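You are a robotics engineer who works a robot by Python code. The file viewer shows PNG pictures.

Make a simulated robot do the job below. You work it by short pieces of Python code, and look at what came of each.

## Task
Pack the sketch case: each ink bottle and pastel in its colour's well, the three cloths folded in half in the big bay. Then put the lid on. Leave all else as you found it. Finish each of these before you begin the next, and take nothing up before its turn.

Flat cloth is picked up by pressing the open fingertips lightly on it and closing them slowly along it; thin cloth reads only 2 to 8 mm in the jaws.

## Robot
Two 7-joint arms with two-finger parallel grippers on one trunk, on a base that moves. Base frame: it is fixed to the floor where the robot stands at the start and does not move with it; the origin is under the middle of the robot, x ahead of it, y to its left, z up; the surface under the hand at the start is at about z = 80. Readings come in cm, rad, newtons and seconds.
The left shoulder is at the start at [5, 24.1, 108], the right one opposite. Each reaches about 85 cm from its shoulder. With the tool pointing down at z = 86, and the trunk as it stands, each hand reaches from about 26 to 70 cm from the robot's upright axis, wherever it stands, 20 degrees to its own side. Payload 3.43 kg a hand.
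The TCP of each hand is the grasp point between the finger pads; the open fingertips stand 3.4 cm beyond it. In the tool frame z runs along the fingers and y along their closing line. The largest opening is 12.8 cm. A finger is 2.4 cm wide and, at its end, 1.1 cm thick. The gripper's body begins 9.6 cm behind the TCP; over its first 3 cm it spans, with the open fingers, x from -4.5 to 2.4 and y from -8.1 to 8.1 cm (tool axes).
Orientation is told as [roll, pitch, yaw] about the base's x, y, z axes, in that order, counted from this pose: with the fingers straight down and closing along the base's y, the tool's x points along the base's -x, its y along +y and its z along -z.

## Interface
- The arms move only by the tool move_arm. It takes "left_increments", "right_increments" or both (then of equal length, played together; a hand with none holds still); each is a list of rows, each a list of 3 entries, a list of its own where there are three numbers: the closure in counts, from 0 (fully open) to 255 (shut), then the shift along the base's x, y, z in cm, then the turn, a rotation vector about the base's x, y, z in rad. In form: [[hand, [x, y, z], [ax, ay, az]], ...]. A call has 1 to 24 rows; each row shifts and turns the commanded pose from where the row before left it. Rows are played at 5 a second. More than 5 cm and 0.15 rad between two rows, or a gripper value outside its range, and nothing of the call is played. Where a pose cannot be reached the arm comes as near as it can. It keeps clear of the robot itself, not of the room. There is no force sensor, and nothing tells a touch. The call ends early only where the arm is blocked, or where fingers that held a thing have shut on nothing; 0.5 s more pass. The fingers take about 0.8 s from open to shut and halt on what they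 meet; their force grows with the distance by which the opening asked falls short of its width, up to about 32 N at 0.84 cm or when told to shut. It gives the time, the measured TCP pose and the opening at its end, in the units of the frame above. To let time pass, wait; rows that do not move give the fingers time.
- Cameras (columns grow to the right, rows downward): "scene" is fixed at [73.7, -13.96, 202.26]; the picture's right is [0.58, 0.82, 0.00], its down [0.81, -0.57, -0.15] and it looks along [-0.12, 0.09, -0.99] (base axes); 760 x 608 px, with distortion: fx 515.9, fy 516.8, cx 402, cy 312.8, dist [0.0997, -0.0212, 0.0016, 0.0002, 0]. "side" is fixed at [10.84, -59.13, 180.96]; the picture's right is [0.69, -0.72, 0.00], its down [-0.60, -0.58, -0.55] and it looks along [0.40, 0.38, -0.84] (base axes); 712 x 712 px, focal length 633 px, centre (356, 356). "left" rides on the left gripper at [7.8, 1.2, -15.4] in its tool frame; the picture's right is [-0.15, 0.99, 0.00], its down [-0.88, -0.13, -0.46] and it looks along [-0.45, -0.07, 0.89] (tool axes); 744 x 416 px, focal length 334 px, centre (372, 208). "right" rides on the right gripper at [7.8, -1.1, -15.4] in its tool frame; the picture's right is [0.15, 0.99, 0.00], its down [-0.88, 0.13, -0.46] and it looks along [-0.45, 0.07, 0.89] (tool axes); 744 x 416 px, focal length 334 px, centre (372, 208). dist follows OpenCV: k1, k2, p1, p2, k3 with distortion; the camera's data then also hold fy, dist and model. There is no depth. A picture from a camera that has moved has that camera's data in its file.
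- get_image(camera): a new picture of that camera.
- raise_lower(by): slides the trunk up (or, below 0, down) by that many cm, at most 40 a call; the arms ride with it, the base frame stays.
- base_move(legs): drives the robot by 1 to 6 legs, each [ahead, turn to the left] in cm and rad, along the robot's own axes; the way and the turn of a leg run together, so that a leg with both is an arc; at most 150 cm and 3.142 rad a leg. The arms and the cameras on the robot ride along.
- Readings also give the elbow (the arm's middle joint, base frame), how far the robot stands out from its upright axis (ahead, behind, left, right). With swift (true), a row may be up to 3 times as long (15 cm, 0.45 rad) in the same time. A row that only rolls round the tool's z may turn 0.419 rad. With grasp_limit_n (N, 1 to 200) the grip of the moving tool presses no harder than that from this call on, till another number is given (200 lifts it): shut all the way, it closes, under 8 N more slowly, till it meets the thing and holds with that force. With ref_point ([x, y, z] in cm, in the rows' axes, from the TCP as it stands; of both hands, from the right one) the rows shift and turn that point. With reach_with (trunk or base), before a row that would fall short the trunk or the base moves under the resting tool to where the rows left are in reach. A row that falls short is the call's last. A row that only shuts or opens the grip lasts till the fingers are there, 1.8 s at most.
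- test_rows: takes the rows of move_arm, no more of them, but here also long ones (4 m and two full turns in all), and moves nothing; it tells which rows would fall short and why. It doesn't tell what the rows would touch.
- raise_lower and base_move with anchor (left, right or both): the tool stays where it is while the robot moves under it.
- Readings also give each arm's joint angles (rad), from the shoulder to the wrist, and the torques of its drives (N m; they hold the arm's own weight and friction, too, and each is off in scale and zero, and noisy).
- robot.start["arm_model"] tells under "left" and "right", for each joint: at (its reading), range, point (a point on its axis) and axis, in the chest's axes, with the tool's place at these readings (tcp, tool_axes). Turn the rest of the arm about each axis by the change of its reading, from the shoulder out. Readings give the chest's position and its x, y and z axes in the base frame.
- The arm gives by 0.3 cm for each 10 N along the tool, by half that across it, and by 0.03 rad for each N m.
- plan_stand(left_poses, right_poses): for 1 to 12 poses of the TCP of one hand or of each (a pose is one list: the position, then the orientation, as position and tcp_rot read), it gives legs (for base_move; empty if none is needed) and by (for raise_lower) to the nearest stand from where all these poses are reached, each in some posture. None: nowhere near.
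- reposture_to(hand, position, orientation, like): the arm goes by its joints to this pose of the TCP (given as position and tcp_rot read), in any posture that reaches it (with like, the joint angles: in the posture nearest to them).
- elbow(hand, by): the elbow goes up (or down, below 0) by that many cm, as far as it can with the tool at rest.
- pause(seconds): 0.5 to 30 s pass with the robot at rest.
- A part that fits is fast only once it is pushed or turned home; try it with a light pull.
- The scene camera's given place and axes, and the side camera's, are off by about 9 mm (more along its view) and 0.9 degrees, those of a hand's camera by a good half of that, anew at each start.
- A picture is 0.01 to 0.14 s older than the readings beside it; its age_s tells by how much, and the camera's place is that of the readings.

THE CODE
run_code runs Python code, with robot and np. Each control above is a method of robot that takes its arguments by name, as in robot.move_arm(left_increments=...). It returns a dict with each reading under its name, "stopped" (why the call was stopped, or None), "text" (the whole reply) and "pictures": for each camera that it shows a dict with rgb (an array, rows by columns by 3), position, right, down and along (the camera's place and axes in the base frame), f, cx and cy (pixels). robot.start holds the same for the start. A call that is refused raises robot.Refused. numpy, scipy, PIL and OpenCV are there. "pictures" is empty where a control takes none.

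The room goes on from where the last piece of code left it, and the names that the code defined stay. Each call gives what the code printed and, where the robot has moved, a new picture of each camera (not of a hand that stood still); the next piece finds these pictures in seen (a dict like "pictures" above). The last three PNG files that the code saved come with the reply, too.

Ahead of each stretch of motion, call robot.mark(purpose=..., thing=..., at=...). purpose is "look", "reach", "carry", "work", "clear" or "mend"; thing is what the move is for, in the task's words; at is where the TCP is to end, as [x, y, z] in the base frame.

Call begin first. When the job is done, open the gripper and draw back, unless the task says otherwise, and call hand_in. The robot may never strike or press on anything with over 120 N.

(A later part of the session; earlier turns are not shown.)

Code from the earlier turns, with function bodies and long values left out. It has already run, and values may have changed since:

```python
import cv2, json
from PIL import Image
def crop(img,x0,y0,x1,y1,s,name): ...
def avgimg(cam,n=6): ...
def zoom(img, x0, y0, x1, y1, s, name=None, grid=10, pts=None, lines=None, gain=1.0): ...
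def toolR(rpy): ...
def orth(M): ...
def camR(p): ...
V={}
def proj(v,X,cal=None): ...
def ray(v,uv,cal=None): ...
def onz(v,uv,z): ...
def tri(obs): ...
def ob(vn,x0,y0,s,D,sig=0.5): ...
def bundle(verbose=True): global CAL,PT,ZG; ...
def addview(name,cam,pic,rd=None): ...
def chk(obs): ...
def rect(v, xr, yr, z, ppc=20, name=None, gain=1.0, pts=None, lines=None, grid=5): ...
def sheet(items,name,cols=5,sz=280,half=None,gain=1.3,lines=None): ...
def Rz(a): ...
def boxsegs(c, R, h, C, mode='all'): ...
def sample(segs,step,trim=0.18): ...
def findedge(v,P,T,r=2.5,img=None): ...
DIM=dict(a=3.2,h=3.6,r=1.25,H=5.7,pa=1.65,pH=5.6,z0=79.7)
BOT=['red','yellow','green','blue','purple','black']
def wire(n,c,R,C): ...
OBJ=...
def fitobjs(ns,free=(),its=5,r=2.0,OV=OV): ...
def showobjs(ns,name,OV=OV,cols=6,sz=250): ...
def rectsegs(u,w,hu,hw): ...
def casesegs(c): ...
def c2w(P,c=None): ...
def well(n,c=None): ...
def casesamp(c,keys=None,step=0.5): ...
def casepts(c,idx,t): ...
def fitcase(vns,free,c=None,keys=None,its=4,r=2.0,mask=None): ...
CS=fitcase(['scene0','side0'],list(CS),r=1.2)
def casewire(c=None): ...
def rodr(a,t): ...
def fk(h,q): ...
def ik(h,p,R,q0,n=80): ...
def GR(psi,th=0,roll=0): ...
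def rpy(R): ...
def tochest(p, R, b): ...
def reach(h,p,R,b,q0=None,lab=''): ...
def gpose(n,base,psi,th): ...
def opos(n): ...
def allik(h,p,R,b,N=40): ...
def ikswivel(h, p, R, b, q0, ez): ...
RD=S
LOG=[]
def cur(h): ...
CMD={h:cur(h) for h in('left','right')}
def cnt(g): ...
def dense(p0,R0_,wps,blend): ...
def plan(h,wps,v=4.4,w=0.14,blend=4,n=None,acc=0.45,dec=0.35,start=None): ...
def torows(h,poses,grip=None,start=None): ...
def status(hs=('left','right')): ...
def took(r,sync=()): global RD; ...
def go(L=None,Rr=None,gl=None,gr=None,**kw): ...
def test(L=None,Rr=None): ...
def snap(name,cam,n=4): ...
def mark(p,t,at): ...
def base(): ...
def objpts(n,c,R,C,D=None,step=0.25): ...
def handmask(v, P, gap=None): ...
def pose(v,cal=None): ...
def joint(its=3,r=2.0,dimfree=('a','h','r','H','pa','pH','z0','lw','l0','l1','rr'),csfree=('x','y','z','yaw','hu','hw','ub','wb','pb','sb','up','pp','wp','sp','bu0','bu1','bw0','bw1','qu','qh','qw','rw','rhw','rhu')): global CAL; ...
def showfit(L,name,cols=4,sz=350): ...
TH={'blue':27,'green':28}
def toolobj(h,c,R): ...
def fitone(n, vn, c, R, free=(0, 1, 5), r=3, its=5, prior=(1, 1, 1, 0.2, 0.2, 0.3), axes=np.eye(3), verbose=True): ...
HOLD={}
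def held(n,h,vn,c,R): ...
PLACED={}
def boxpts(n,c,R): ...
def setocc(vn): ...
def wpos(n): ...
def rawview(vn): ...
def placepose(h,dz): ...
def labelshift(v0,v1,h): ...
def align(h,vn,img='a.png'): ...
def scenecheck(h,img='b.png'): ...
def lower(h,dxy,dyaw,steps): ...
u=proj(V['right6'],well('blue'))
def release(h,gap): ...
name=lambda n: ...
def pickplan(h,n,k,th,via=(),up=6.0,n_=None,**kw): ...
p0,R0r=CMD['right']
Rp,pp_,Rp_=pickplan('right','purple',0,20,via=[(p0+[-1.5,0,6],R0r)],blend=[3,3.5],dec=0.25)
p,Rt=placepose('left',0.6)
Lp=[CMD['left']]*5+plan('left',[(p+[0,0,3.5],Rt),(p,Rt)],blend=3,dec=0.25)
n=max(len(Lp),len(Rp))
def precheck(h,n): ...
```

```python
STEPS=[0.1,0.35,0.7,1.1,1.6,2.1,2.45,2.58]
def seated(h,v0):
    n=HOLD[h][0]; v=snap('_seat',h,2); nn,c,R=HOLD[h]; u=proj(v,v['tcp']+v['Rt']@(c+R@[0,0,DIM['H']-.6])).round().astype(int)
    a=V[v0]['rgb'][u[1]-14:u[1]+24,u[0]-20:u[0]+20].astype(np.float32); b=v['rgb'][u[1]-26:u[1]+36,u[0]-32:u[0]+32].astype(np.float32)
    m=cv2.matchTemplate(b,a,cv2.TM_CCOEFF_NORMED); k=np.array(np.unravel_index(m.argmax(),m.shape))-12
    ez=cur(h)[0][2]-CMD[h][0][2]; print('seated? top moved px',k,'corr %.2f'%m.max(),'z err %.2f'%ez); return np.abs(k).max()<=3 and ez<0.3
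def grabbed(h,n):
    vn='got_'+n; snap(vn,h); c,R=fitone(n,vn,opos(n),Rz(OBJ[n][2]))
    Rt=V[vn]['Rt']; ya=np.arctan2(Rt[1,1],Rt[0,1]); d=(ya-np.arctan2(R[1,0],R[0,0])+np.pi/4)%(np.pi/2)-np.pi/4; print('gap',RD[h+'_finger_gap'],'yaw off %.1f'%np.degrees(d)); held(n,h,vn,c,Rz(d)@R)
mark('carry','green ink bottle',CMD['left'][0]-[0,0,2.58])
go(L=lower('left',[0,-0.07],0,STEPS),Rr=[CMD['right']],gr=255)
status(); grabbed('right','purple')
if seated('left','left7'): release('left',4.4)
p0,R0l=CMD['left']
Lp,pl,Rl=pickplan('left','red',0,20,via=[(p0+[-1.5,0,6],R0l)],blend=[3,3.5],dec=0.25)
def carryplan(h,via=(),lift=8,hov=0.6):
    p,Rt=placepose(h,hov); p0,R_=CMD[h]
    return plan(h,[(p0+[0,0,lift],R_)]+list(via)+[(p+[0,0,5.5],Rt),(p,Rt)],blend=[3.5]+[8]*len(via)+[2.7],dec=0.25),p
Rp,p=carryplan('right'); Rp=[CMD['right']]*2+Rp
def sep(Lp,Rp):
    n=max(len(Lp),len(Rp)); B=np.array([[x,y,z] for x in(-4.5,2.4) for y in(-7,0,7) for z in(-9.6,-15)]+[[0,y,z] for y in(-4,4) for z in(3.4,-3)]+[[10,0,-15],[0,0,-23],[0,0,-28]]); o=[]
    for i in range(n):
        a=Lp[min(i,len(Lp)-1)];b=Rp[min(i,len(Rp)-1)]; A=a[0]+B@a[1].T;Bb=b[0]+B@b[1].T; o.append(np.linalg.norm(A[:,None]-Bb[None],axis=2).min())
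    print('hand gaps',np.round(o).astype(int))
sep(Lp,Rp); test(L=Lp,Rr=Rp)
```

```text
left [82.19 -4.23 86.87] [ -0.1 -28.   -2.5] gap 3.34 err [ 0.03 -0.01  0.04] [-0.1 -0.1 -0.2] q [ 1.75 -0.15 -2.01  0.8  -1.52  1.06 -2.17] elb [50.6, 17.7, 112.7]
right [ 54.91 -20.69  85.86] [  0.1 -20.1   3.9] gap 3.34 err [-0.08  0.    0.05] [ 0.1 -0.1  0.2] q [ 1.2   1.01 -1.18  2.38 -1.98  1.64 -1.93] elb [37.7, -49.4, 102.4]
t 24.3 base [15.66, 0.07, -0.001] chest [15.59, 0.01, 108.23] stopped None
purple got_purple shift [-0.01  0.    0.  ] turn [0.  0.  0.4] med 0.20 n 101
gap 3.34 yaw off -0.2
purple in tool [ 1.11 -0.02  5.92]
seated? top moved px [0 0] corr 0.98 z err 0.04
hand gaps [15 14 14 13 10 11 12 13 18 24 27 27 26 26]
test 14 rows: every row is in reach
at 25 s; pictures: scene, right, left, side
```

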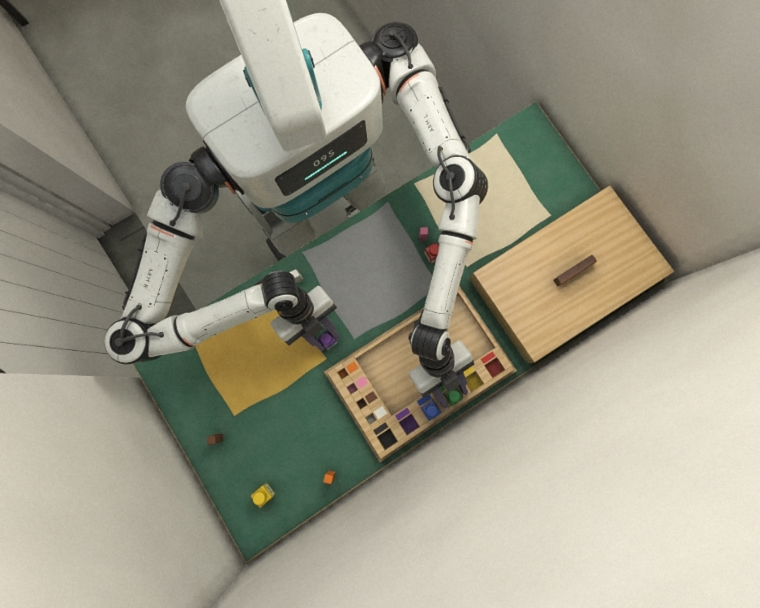

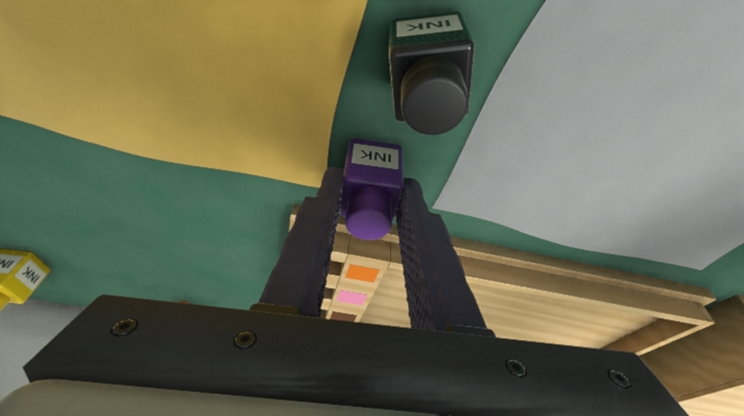

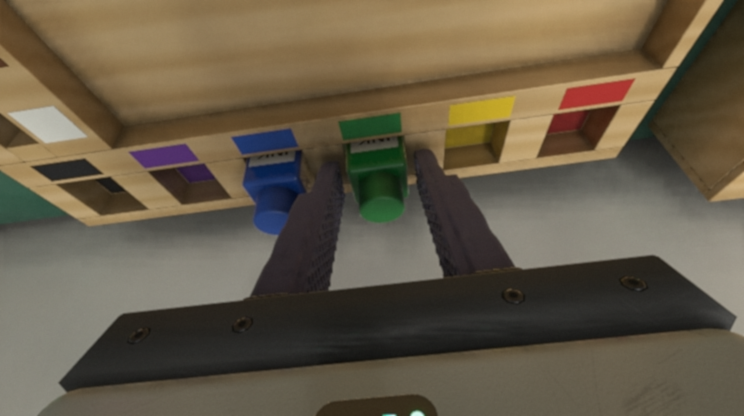

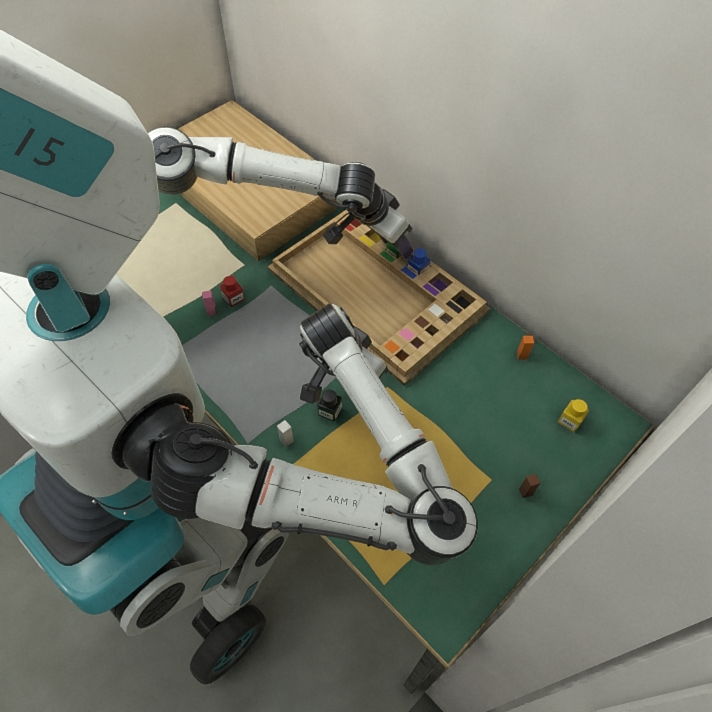

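```python
def align(h,vn,img=None):
    n,c,R=HOLD[h]; v=V[vn]; setocc(vn); Rc=Rz(CS['yaw'])
    c1,R1=fitone(n,vn,v['tcp']+v['Rt']@c,v['Rt']@R,free=(0,1),prior=(.5,.5,1,.1,.008,.1),axes=Rc,r=2.5)
    w=well(n); mk=lambda v,P:handmask(v,P)&v['occ'](P)&(np.linalg.norm(P-w,axis=1)<15)
    import io,contextlib
    with contextlib.redirect_stdout(io.StringIO()):
        cs=fitcase([vn],['x','y','yaw'],r=4,mask=mk,its=3); cs=fitcase([vn],['x','y','yaw'],c=cs,r=2,mask=mk,its=3)
    cz=fitcase([vn],['x','y','z','yaw'],c=cs,r=2,mask=mk,its=3)
    d=well(n,cs)-c1; dy=(cs['yaw']-np.arctan2(R1[1,0],R1[0,0])+np.pi/4)%(np.pi/2)-np.pi/4
    print('delta',d,'yaw %.2f'%np.degrees(dy),'| with z free',well(n,cz)-c1,'| by kinematics',w-(v['tcp']+v['Rt']@c),'lean',np.degrees(R1[:2,2]).round(1))
    if img:
        f,T=objpts(n,c1,R1,pose(v)[0]); P=c1+f(DIM)@R1.T; T=T@R1.T; u=proj(v,c1)
        zoom(v['rgb'],u[0]-90,u[1]-50,u[0]+90,u[1]+100,4,img,0,gain=1.2,lines=[proj(v,s) for s in casewire(cs) if ((s-pose(v)[0])@pose(v)[1][:,2]>2).all()]+[proj(v,np.array([p-.07*t,p+.07*t])) for p,t in zip(P,T)])
    return d,dy,well(n,cz)-c1
def hovercheck(h,img=None):
    n=HOLD[h][0]; vn='hov_'+n; snap(vn,h); print(labelshift('got_'+n,vn,h)); o=align(h,vn,img); scenecheck(h,None); return o
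mark('carry','purple ink bottle',p-[0,0,2.55])
go(L=Lp,Rr=Rp,gl=[cnt(4.4)]*4+[cnt(5.5)])
status(); d,dy,dz=hovercheck('right'); precheck('left','red');
```

```text
left [52.23 12.45 85.86] [ -0.1 -20.2  -8.9] gap 5.55 err [ 0.04 -0.05  0.05] [-0.1 -0.2  0.2] q [ 2.17  0.6  -2.17  2.4  -1.78  1.06 -1.5 ] elb [43.0, 40.4, 122.0]
right [ 81.94 -16.2   89.58] [  0.2 -20.1  -2.5] gap 3.34 err [-0.06 -0.05  0.  ] [ 0.2 -0.  -0.1] q [ 1.47  0.37 -1.24  1.11 -2.02  1.53 -2.42] elb [50.2, -33.4, 105.6]
t 28.3 base [15.66, 0.07, -0.001] chest [15.59, -0.01, 107.96] stopped None
(array([ 0.28, -2.36], dtype=float32), 0.956)
purple hov_purple shift [-0.22 -0.03  0.  ] turn [0. 0. 0.] med 0.22 n 106
{'x': 74.66, 'y': -6.78, 'z': 83.1, 'yaw': -2.36} med 0.23 n 152
delta [ 0.39  0.11 -0.6 ] yaw 0.09 | with z free [ 0.35  0.13 -0.54] | by kinematics [ 0.06  0.03 -0.6 ] lean [-0.  -0.1]
scene: delta [-0.17 -0.07]
red pre_red shift [-0.01 -0.01  0.  ] turn [ 0.   0.  -1.2] med 0.51 n 132
 in tool [1.23 0.04 5.88]
at 28 s; pictures: scene, right, left, side
```

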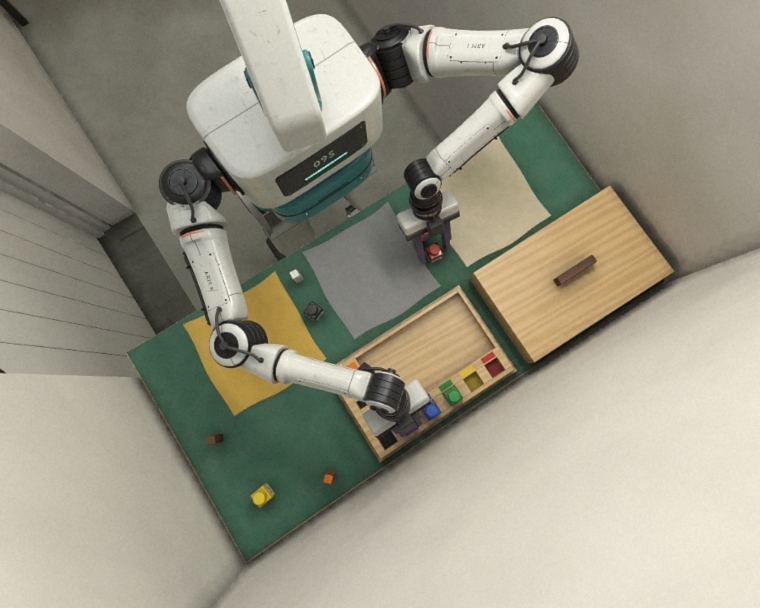

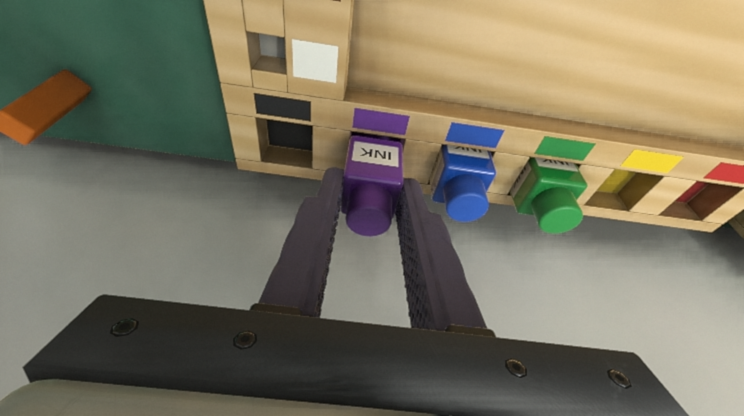

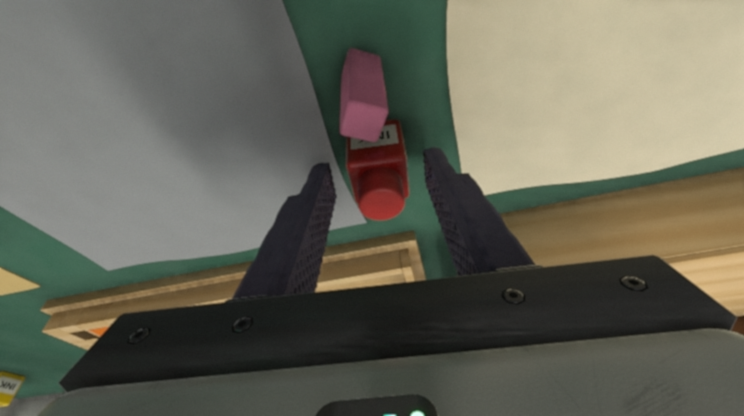

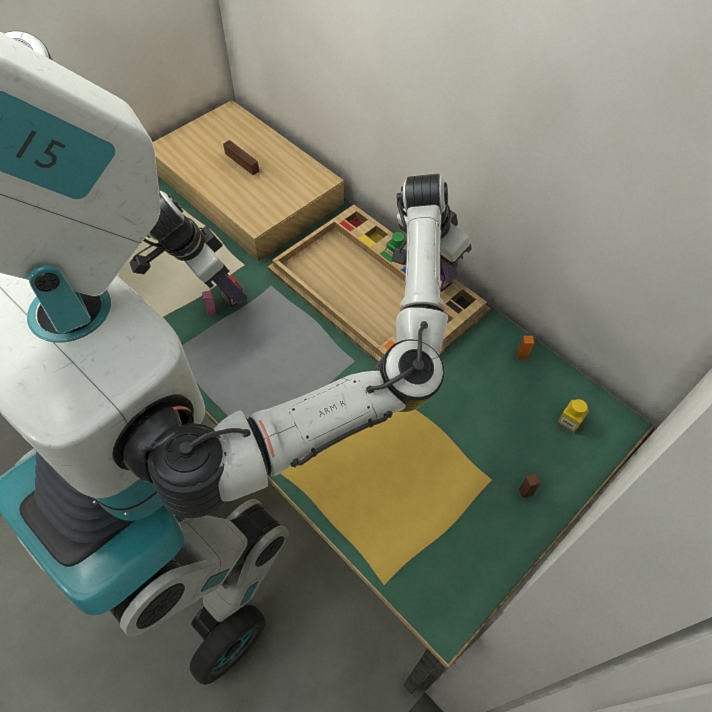

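```python
n,c,R=HOLD['right']; Rc=Rz(CS['yaw'])
for vn in('got_purple','hov_purple'):
    v=V[vn]; ax=Rz(np.arctan2(-v['Rt'][0,1],v['Rt'][1,1]))
    for fr in[(0,1),(1,2),(0,1,4),(1,2,4),(0,1,2,4),(0,1,2,3,4,5)]:
        print(fr,end=' '); c1,R1=fitone(n,vn,v['tcp']+v['Rt']@c,v['Rt']@R,free=fr,axes=ax,r=5,its=6)
im=Image.new('RGB',(1500,720))
im.paste(zoom(V['got_purple']['rgb'],330,125,420,245,6,None,10,gain=1.8),(0,0)); im.paste(zoom(V['hov_purple']['rgb'],330,125,420,245,6,None,10,gain=1.4),(540,0))
v=snap('_sd','side',10); u=proj(v,well('purple')); im.paste(zoom(v['rgb'],u[0]-15,u[1]-35,u[0]+27,u[1]+25,10,None,10,gain=1.5),(1080,0)); im.save('a.png')
```

```text
(0, 1) purple got_purple shift [ 0. -0.  0.] turn [0. 0. 0.] med 0.20 n 101
(1, 2) purple got_purple shift [ 0.   -0.    0.01] turn [0. 0. 0.] med 0.21 n 101
(0, 1, 4) purple got_purple shift [ 0.01 -0.    0.  ] turn [0.  0.5 0. ] med 0.21 n 101
(1, 2, 4) purple got_purple shift [0.   0.02 0.18] turn [ 0.  -6.8  0. ] med 0.25 n 94
(0, 1, 2, 4) purple got_purple shift [-0.31 -0.02  0.5 ] turn [ 0.  -8.9  0. ] med 0.22 n 96
(0, 1, 2, 3, 4, 5) purple got_purple shift [-0.31 -0.03  0.5 ] turn [ 0.2 -9.   0.1] med 0.24 n 96
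(0, 1) purple hov_purple shift [-0.22 -0.03  0.  ] turn [0. 0. 0.] med 0.22 n 106
(1, 2) purple hov_purple shift [ 0.    0.   -0.26] turn [0. 0. 0.] med 0.44 n 105
(0, 1, 4) purple hov_purple shift [-0.08  0.    0.  ] turn [ 0. -8.  0.] med 0.28 n 102
(1, 2, 4) purple hov_purple shift [ 0.    0.02 -0.08] turn [ 0.  -7.4  0. ] med 0.28 n 103
(0, 1, 2, 4) purple hov_purple shift [-0.29 -0.03  0.22] turn [ 0.  -9.3  0. ] med 0.25 n 103
(0, 1, 2, 3, 4, 5) purple hov_purple shift [-0.04  0.04 -0.04] turn [ 1.1 -7.8  1.1] med 0.10 n 105
at 28 s; pictures: a.png
```

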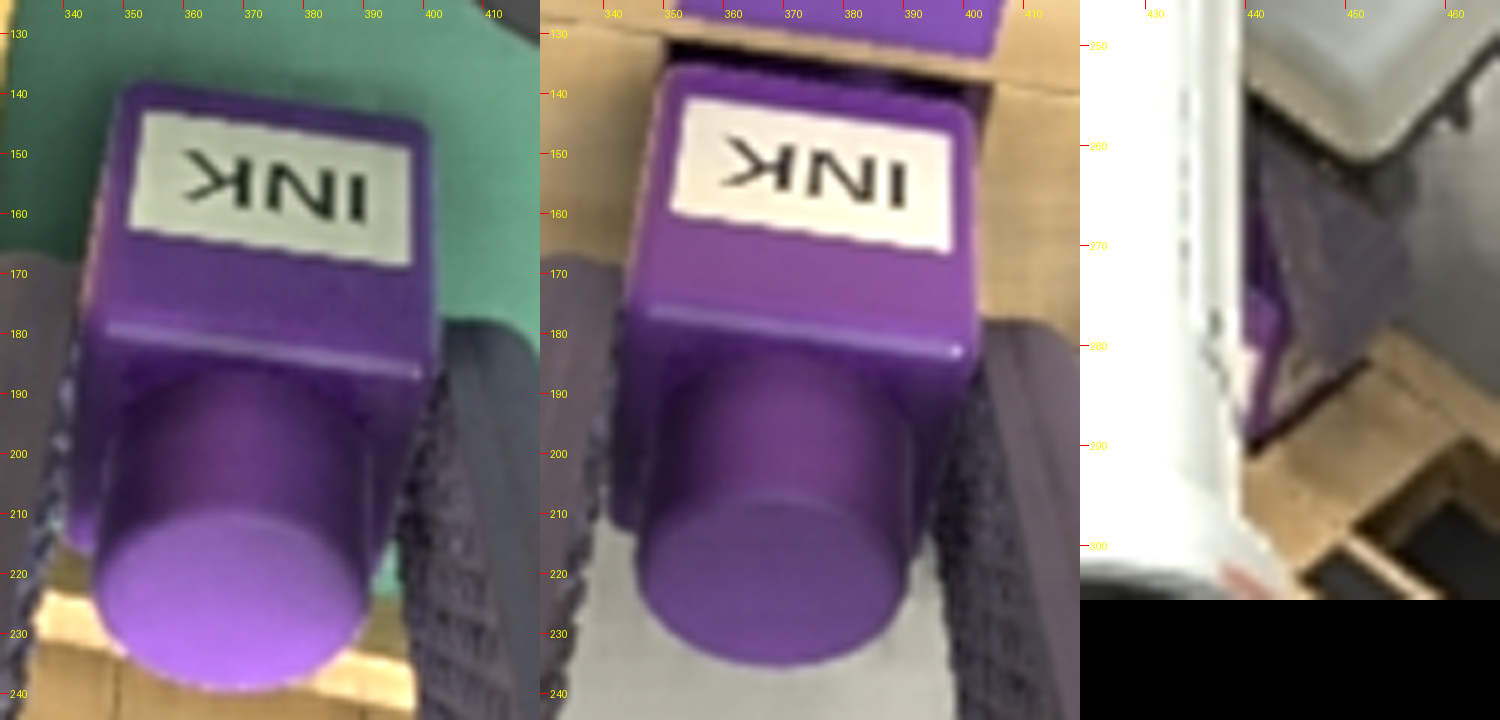

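```python
def slide(h,vn):
    n,c,R=HOLD[h]; v=V[vn]; c1,R1=fitone(n,vn,v['tcp']+v['Rt']@c,v['Rt']@R,free=(1,2),axes=Rz(CS['yaw']),r=4,its=6); held(n,h,vn,c1,R1)
slide('right','hov_purple'); d,dy,dz=align('right','hov_purple','a.png')
```

```text
purple hov_purple shift [ 0.    0.   -0.26] turn [0. 0. 0.] med 0.44 n 105
purple in tool [ 1.2  -0.02  6.16]
purple hov_purple shift [-0.02 -0.01  0.  ] turn [0. 0. 0.] med 0.44 n 106
{'x': 74.66, 'y': -6.78, 'z': 83.1, 'yaw': -2.36} med 0.23 n 150
delta [ 0.18  0.09 -0.34] yaw 0.09 | with z free [ 0.15  0.11 -0.28] | by kinematics [ 0.06  0.03 -0.34] lean [-0.  -0.1]
at 28 s; pictures: a.png
```

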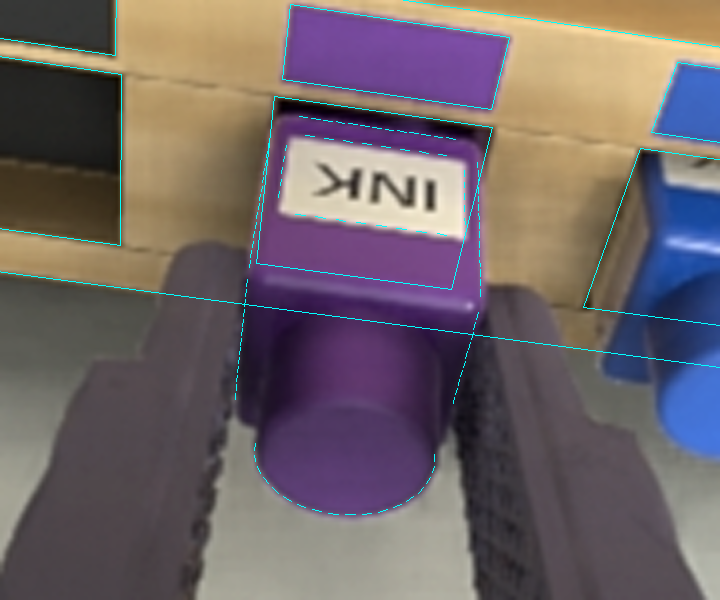

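```python
def steps(top): return [0.0,0.15]+[top+x for x in(0.15,0.55,1.0,1.5,1.85,1.98)]
mark('carry','purple ink bottle',CMD['right'][0]-[0,0,2.28])
go(Rr=lower('right',[0.14,0.10],0,steps(0.3)),L=[CMD['left']],gl=255,grasp_limit_n=22)
status(); grabbed('left','red')
if seated('right','hov_purple'): release('right',4.4)
p0,R0r=CMD['right']
Rp,pr,Rr_=pickplan('right','black',-1,20,via=[(p0+[-1.5,0,6],R0r)],blend=[3,3.5],dec=0.25)
Lp,p=carryplan('left'); Lp=[CMD['left']]*0+Lp
sep(Lp,Rp); test(L=Lp,Rr=Rp)
```

```text
left [52.24 12.46 85.87] [ -0.2 -20.1  -8.9] gap 3.34 err [ 0.05 -0.04  0.06] [-0.2 -0.1  0.2] q [ 2.17  0.6  -2.17  2.4  -1.78  1.06 -1.5 ] elb [43.0, 40.4, 122.0]
right [ 82.14 -16.06  87.39] [  0.2 -20.1  -2.5] gap 3.34 err [-0.   -0.01  0.09] [ 0.2 -0.  -0.1] q [ 1.44  0.36 -1.25  1.1  -2.04  1.49 -2.41] elb [50.1, -33.3, 104.7]
t 30.4 base [15.66, 0.07, -0.001] chest [15.6, 0.01, 107.97] stopped None
red got_red shift [-0.02 -0.02  0.  ] turn [ 0.   0.  -1.9] med 0.34 n 78
gap 3.34 yaw off 2.0
red in tool [1.24 0.03 5.88]
seated? top moved px [0 0] corr 0.96 z err 0.09
hand gaps [26 26 22 17 12 11 11 13 18 22 24 24 24 24]
test 14 rows: every row is in reach
at 31 s; pictures: scene, right, left, side
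```

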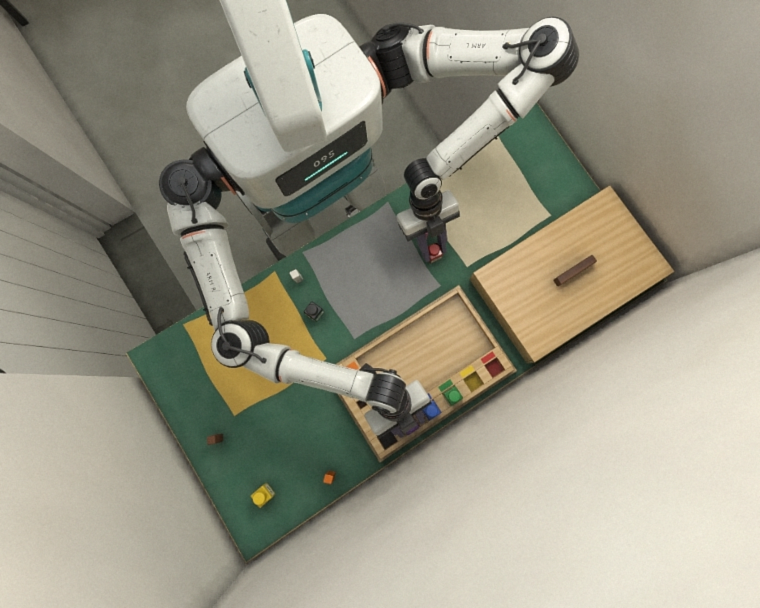

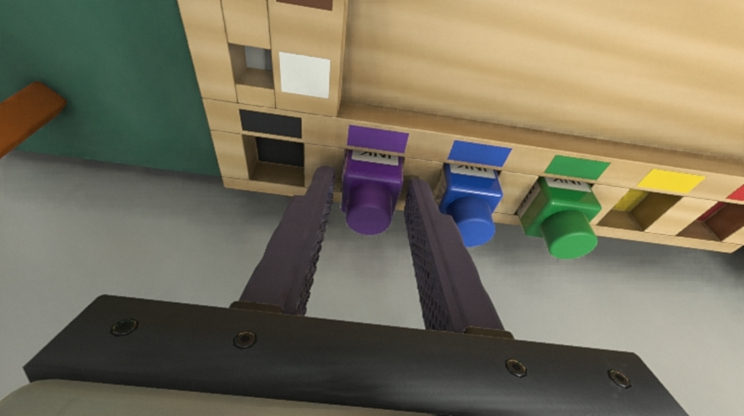

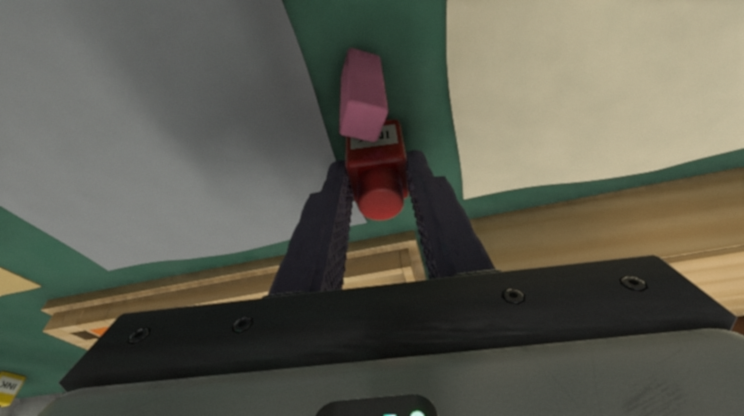

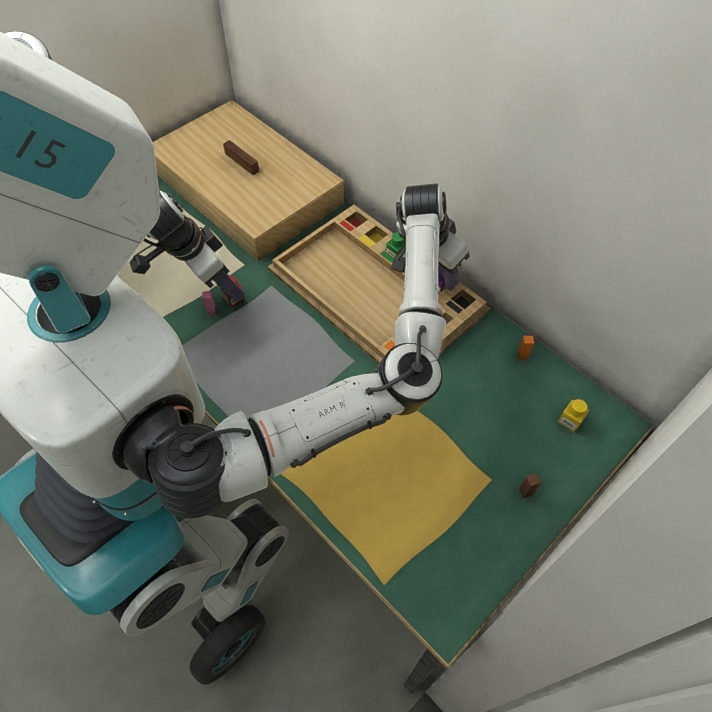

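```python
mark('carry','red ink bottle',p-[0,0,2.55])
go(L=Lp,Rr=Rp,gr=[cnt(4.4)]*4+[cnt(5.5)])
status(); d,dy,dz=hovercheck('left','a.png'); precheck('right','black');
```

```text
left [83.18  7.75 89.65] [  0.  -20.1  -2.5] gap 3.34 err [ 0.05 -0.01  0.06] [ 0.   0.  -0.1] q [ 1.83  0.1  -2.02  0.88 -1.33  1.15 -2.44] elb [50.8, 25.5, 115.1]
right [ 47.87 -18.64  85.91] [  0.1 -20.  -68.7] gap 5.55 err [-0.04 -0.01  0.1 ] [ 0.  -0.1 -0.1] q [ 1.84  0.62 -1.83  2.34 -1.57  1.69 -0.25] elb [46.2, -40.5, 114.5]
t 34.5 base [15.66, 0.07, -0.001] chest [15.6, 0.01, 107.98] stopped None
(array([-7.16, 12.59], dtype=float32), 0.29)
red hov_red shift [-0.04 -0.02  0.  ] turn [0. 0. 0.] med 0.50 n 105
{'x': 74.59, 'y': -6.93, 'z': 83.07, 'yaw': -2.4} med 0.22 n 118
delta [ 0.02 -0.07 -0.66] yaw 0.11 | with z free [-0.   -0.06 -0.63] | by kinematics [-0.05  0.01 -0.66] lean [-0.  -0.2]
scene: delta [-0.06 -0.05]
black pre_black shift [-0.   -0.07  0.  ] turn [ 0.   0.  -2.7] med 0.23 n 156
 in tool [1.11 0.   5.97]
at 34 s; pictures: scene, right, left, side, a.png
```

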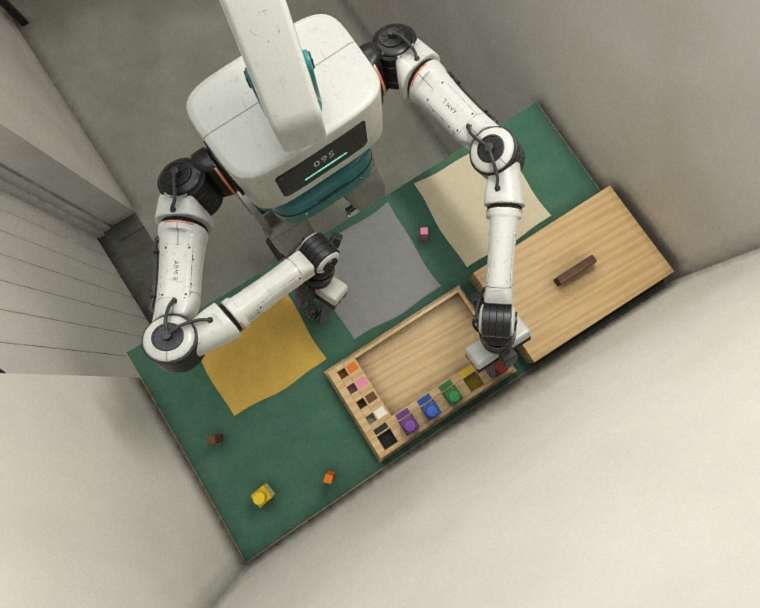

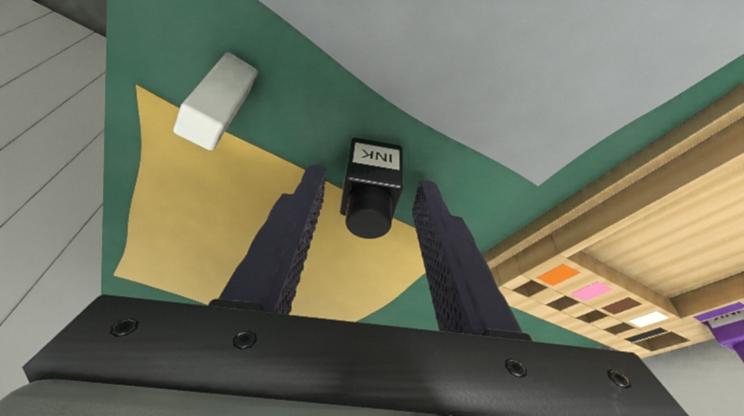

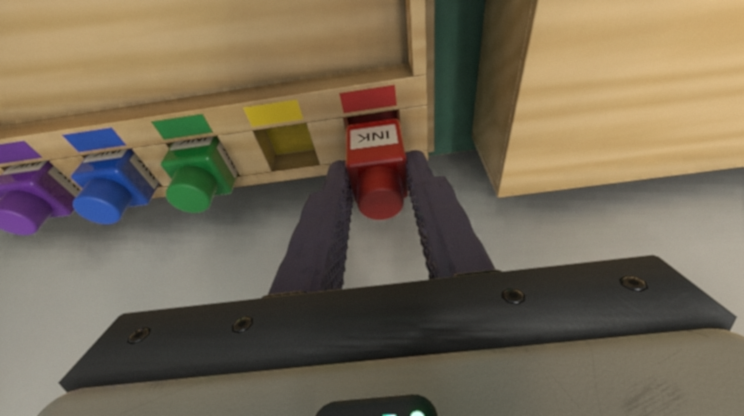

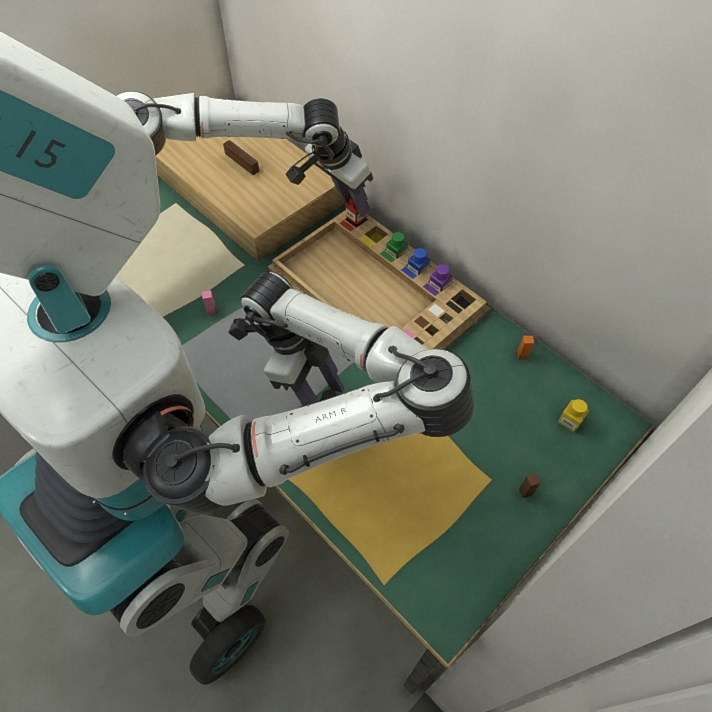

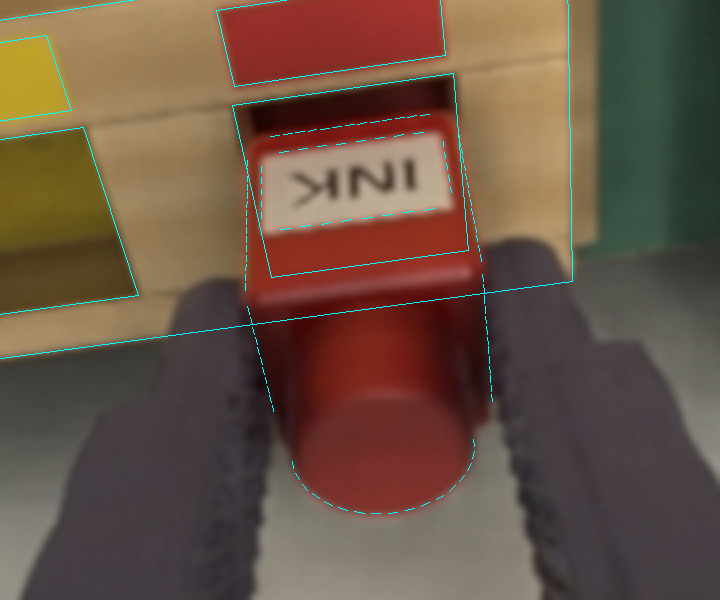

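```python
mark('carry','red ink bottle',CMD['left'][0]-[0,0,2.6])
go(L=lower('left',[-0.02,-0.06],0,steps(0.63)),Rr=[CMD['right']],gr=255)
status(); grabbed('right','black')
if seated('left','hov_red'):
    release('left',4.4)
    p0,R0l=CMD['left']
    PARK=(np.array([67,25,97.]),GR(87.7,-8))
    Lp=plan('left',[(p0+[-1.5,0,7],R0l),PARK],blend=3.5)
    Rp,p=carryplan('right')
    sep(Lp,Rp)
    if test(L=Lp,Rr=Rp):
        mark('carry','black ink bottle',p-[0,0,2.55])
        go(L=Lp,Rr=Rp); status(); d,dy,dz=hovercheck('right','a.png')
```

```text
left [83.17  7.69 87.05] [  0.  -20.1  -2.5] gap 3.34 err [ 0.06 -0.01  0.07] [ 0.   0.  -0.1] q [ 1.79  0.1  -2.03  0.89 -1.35  1.11 -2.42] elb [51.0, 25.5, 113.9]
right [ 47.87 -18.63  85.91] [  0.1 -20.  -68.4] gap 3.34 err [-0.04 -0.    0.1 ] [ 0.  -0.1  0.2] q [ 1.84  0.62 -1.83  2.34 -1.57  1.69 -0.26] elb [46.2, -40.5, 114.5]
t 37.4 base [15.66, 0.07, -0.001] chest [15.6, 0.01, 107.98] stopped None
black got_black shift [-0.01 -0.07  0.  ] turn [ 0.   0.  -0.1] med 0.19 n 102
gap 3.34 yaw off 0.3
black in tool [ 1.11 -0.01  5.97]
seated? top moved px [0 0] corr 0.92 z err 0.07
hand gaps [24 24 22 20 19 19 19 21 23 25 28 30 32 33 34 35]
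test 16 rows: every row is in reach
at 38 s; pictures: scene, right, left, side
```

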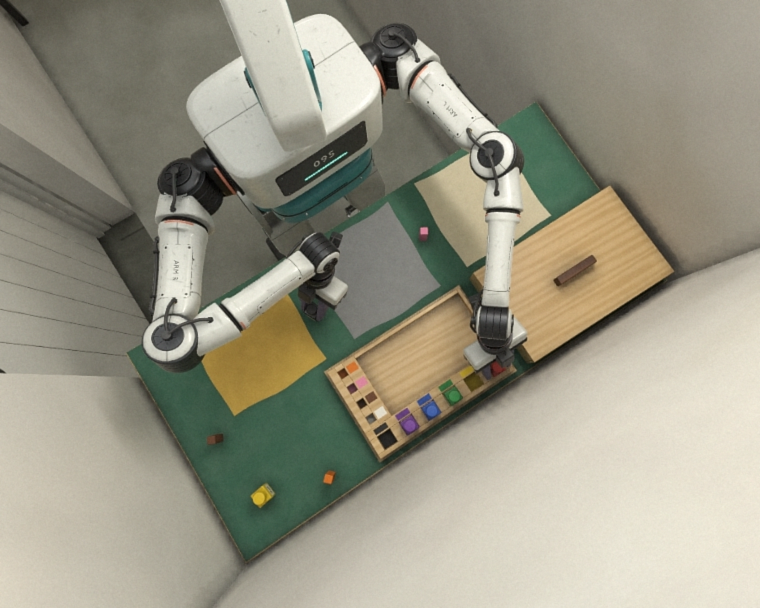

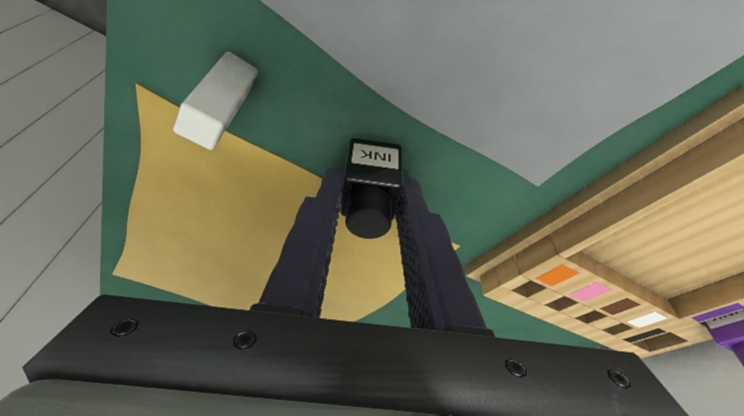

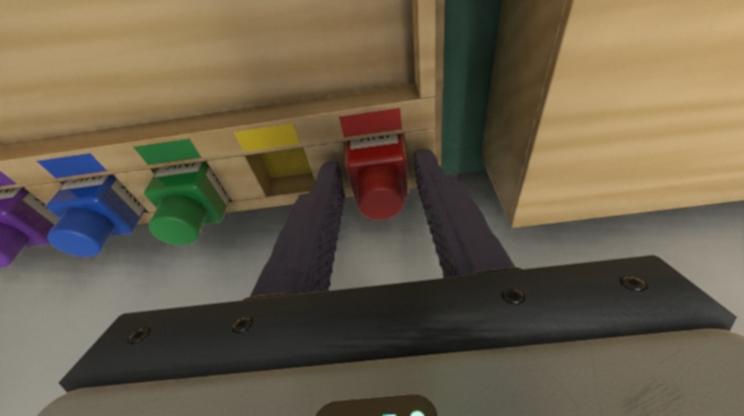

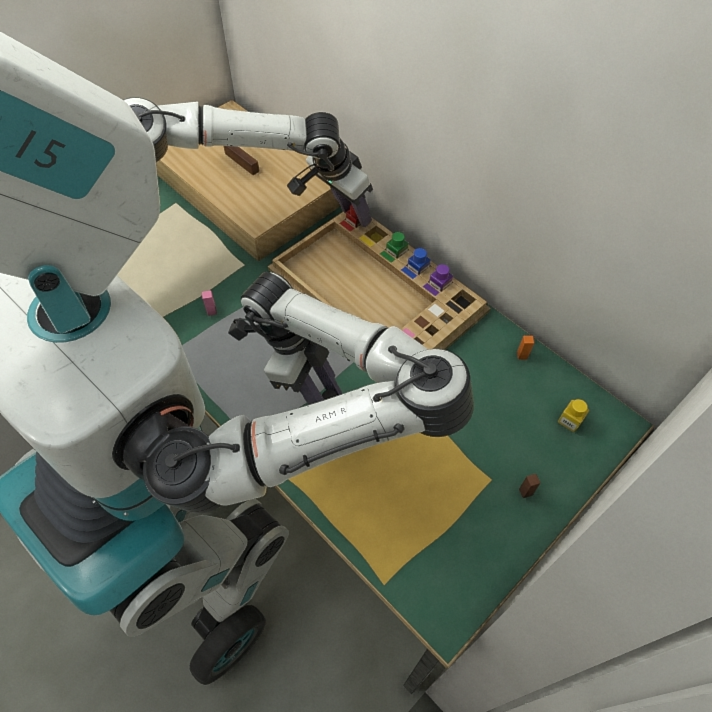

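```python
def test(L=None,Rr=None):
    n=max(len(L or []),len(Rr or [])); kw={}
    for h,ps in(('left',L),('right',Rr)):
        if ps:
            ps=list(ps)+[ps[-1]]*(n-len(ps)); st=int(np.ceil(n/24)); ps=ps[::-1][::st][::-1]; kw[h+'_increments']=torows(h,ps)
    r=robot.test_rows(**kw); print('test',n,'rows:',r['text']); return r['text'].startswith('every row is in reach')
mark('carry','black ink bottle',p-[0,0,2.55])
go(L=Lp,Rr=Rp); status(); d,dy,dz=hovercheck('right','a.png')
```

```text
left [67.04 24.98 97.03] [-0.3  7.8 87.6] gap 4.45 err [ 0.04 -0.02  0.03] [ 0.2 -0.3 -0.1] q [ 2.2   0.72 -2.15  1.45 -0.99  1.43 -1.04] elb [41.0, 43.2, 121.5]
right [ 81.71 -22.24  89.76] [  0.3 -20.   -2.5] gap 3.34 err [-0.04 -0.09  0.13] [ 0.3 -0.  -0.1] q [ 1.73  0.53 -1.73  1.16 -1.63  1.28 -2.44] elb [48.1, -37.9, 112.2]
t 41.6 base [15.66, 0.07, -0.001] chest [15.6, 0.0, 108.1] stopped None
(array([ 0.  , -0.06], dtype=float32), 0.974)
black hov_black shift [-0.01  0.01  0.  ] turn [0. 0. 0.] med 0.25 n 102
{'x': 74.66, 'y': -6.79, 'z': 83.07, 'yaw': -2.33} med 0.20 n 113
delta [ 0.13  0.12 -0.73] yaw 0.07 | with z free [ 0.12  0.12 -0.7 ] | by kinematics [ 0.04  0.06 -0.73] lean [-0.  -0.2]
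scene: delta [-0.23 -0.22]
at 42 s; pictures: scene, right, left, side, a.png
```

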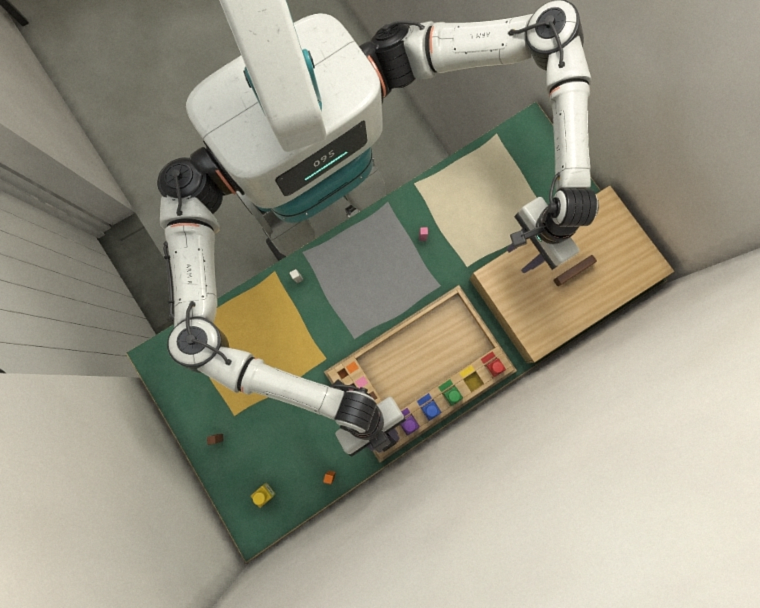

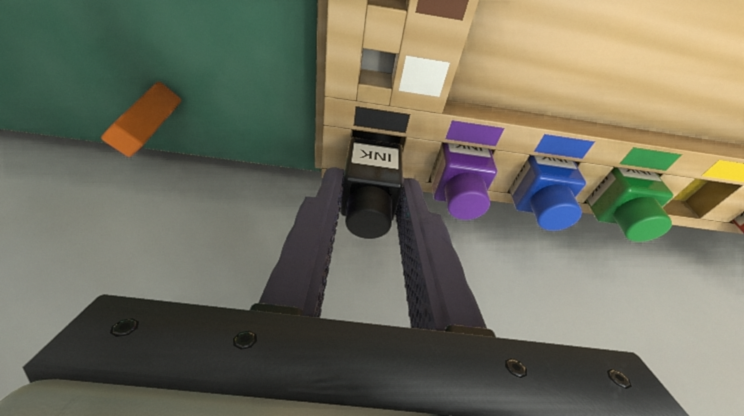

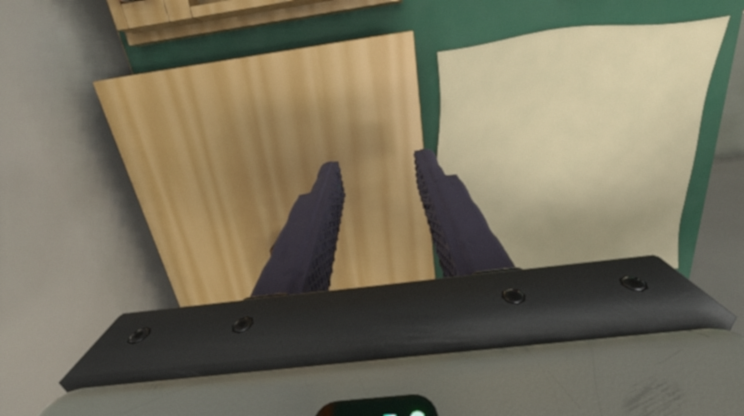

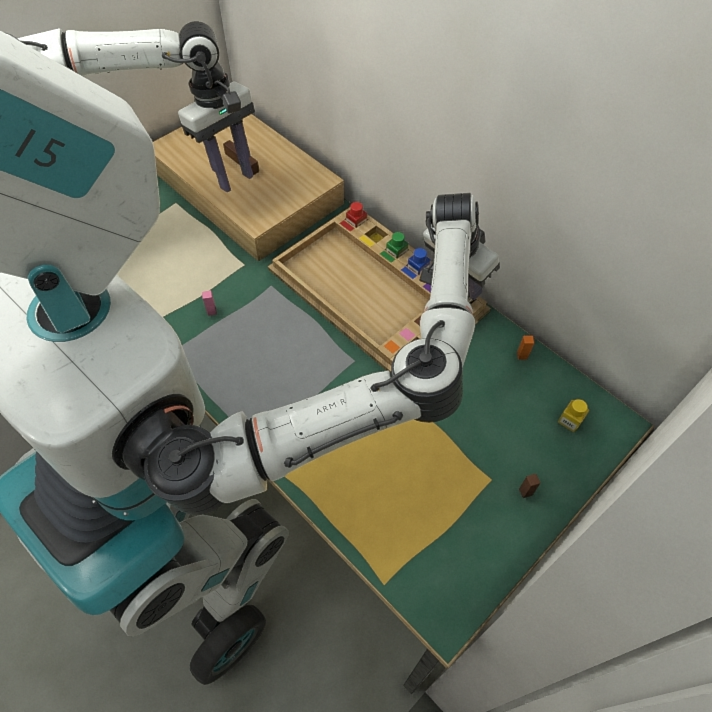

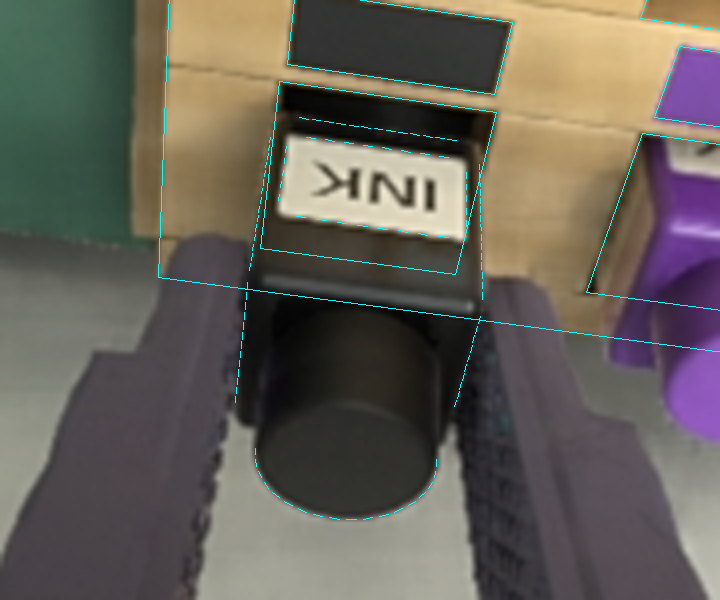

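```python
def clear(P,gap=5.5):
    g=gap/2+1.9
    B=np.array([[x,y,z] for x in(-2.4,2.4) for y in(-max(6.8,g),max(6.8,g)) for z in(-9.6,-14)]+[[-4.6,y,z] for y in(-2.7,2.7) for z in(-9.6,-16)]+[[x,y,3.4] for x in(-1.2,1.2) for y in(-g,g)]+[[10.3,y,z] for y in(-3.3,3.3) for z in(-13,-18)]+[[5*np.cos(a),5*np.sin(a),-27] for a in np.arange(0,6.3,.8)])
    X=np.concatenate([p+B@R.T for p,R in P])
    print('clear: back %.1f right %.1f left %.1f lowest %.1f'%((88.58+.0412*X[:,1]-X[:,0]).min(),(X[:,1]+60.66+.0412*(X[:,0]-30.8)).min(),(57.1-.0412*(X[:,0]-35.5)-X[:,1]).min(),X[:,2].min()))
mark('carry','black ink bottle',CMD['right'][0]-[0,0,2.6])
go(Rr=lower('right',[0.10,0.07],0,steps(0.62))); status(['right'])
if seated('right','hov_black'):
    release('right',4.4)
    p0,R0r=CMD['right']
    Rp,pr,Rr_=pickplan('right','yellow',-1,28,via=[(p0+[-1.5,0,7],R0r)],blend=[3,3.5],dec=0.25); clear(Rp)
    if test(Rr=Rp):
        mark('reach','yellow ink bottle',pr); go(Rr=Rp,gr=[cnt(4.4)]*4+[cnt(5.5)]); status(['right']); precheck('right','yellow')
```

```text
right [ 81.79 -22.08  87.1 ] [  0.3 -20.   -2.5] gap 3.34 err [-0.06  0.    0.07] [ 0.3 -0.  -0.1] q [ 1.69  0.52 -1.74  1.16 -1.66  1.23 -2.42] elb [48.3, -37.9, 111.0]
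t 43.4 base [15.66, 0.07, -0.001] chest [15.6, 0.0, 108.1] stopped None
seated? top moved px [0 0] corr 0.99 z err 0.07
clear: back 3.7 right 8.7 left 70.5 lowest 82.2
test 16 rows: every row is in reach
right [ 76.22 -50.59  85.92] [  0.  -28.1 -83.9] gap 5.55 err [-0.06 -0.05  0.16] [-0.1 -0.   0.1] q [ 1.67  0.71 -1.86  0.91 -1.86  1.49 -1.45] elb [45.3, -42.8, 110.1]
t 47.7 base [15.66, 0.07, -0.001] chest [15.59, 0.0, 108.1] stopped None
yellow pre_yellow shift [-0.01 -0.06  0.  ] turn [ 0.   0.  -1.5] med 0.60 n 157
 in tool [1.69 0.05 5.9 ]
at 48 s; pictures: scene, right, side
```

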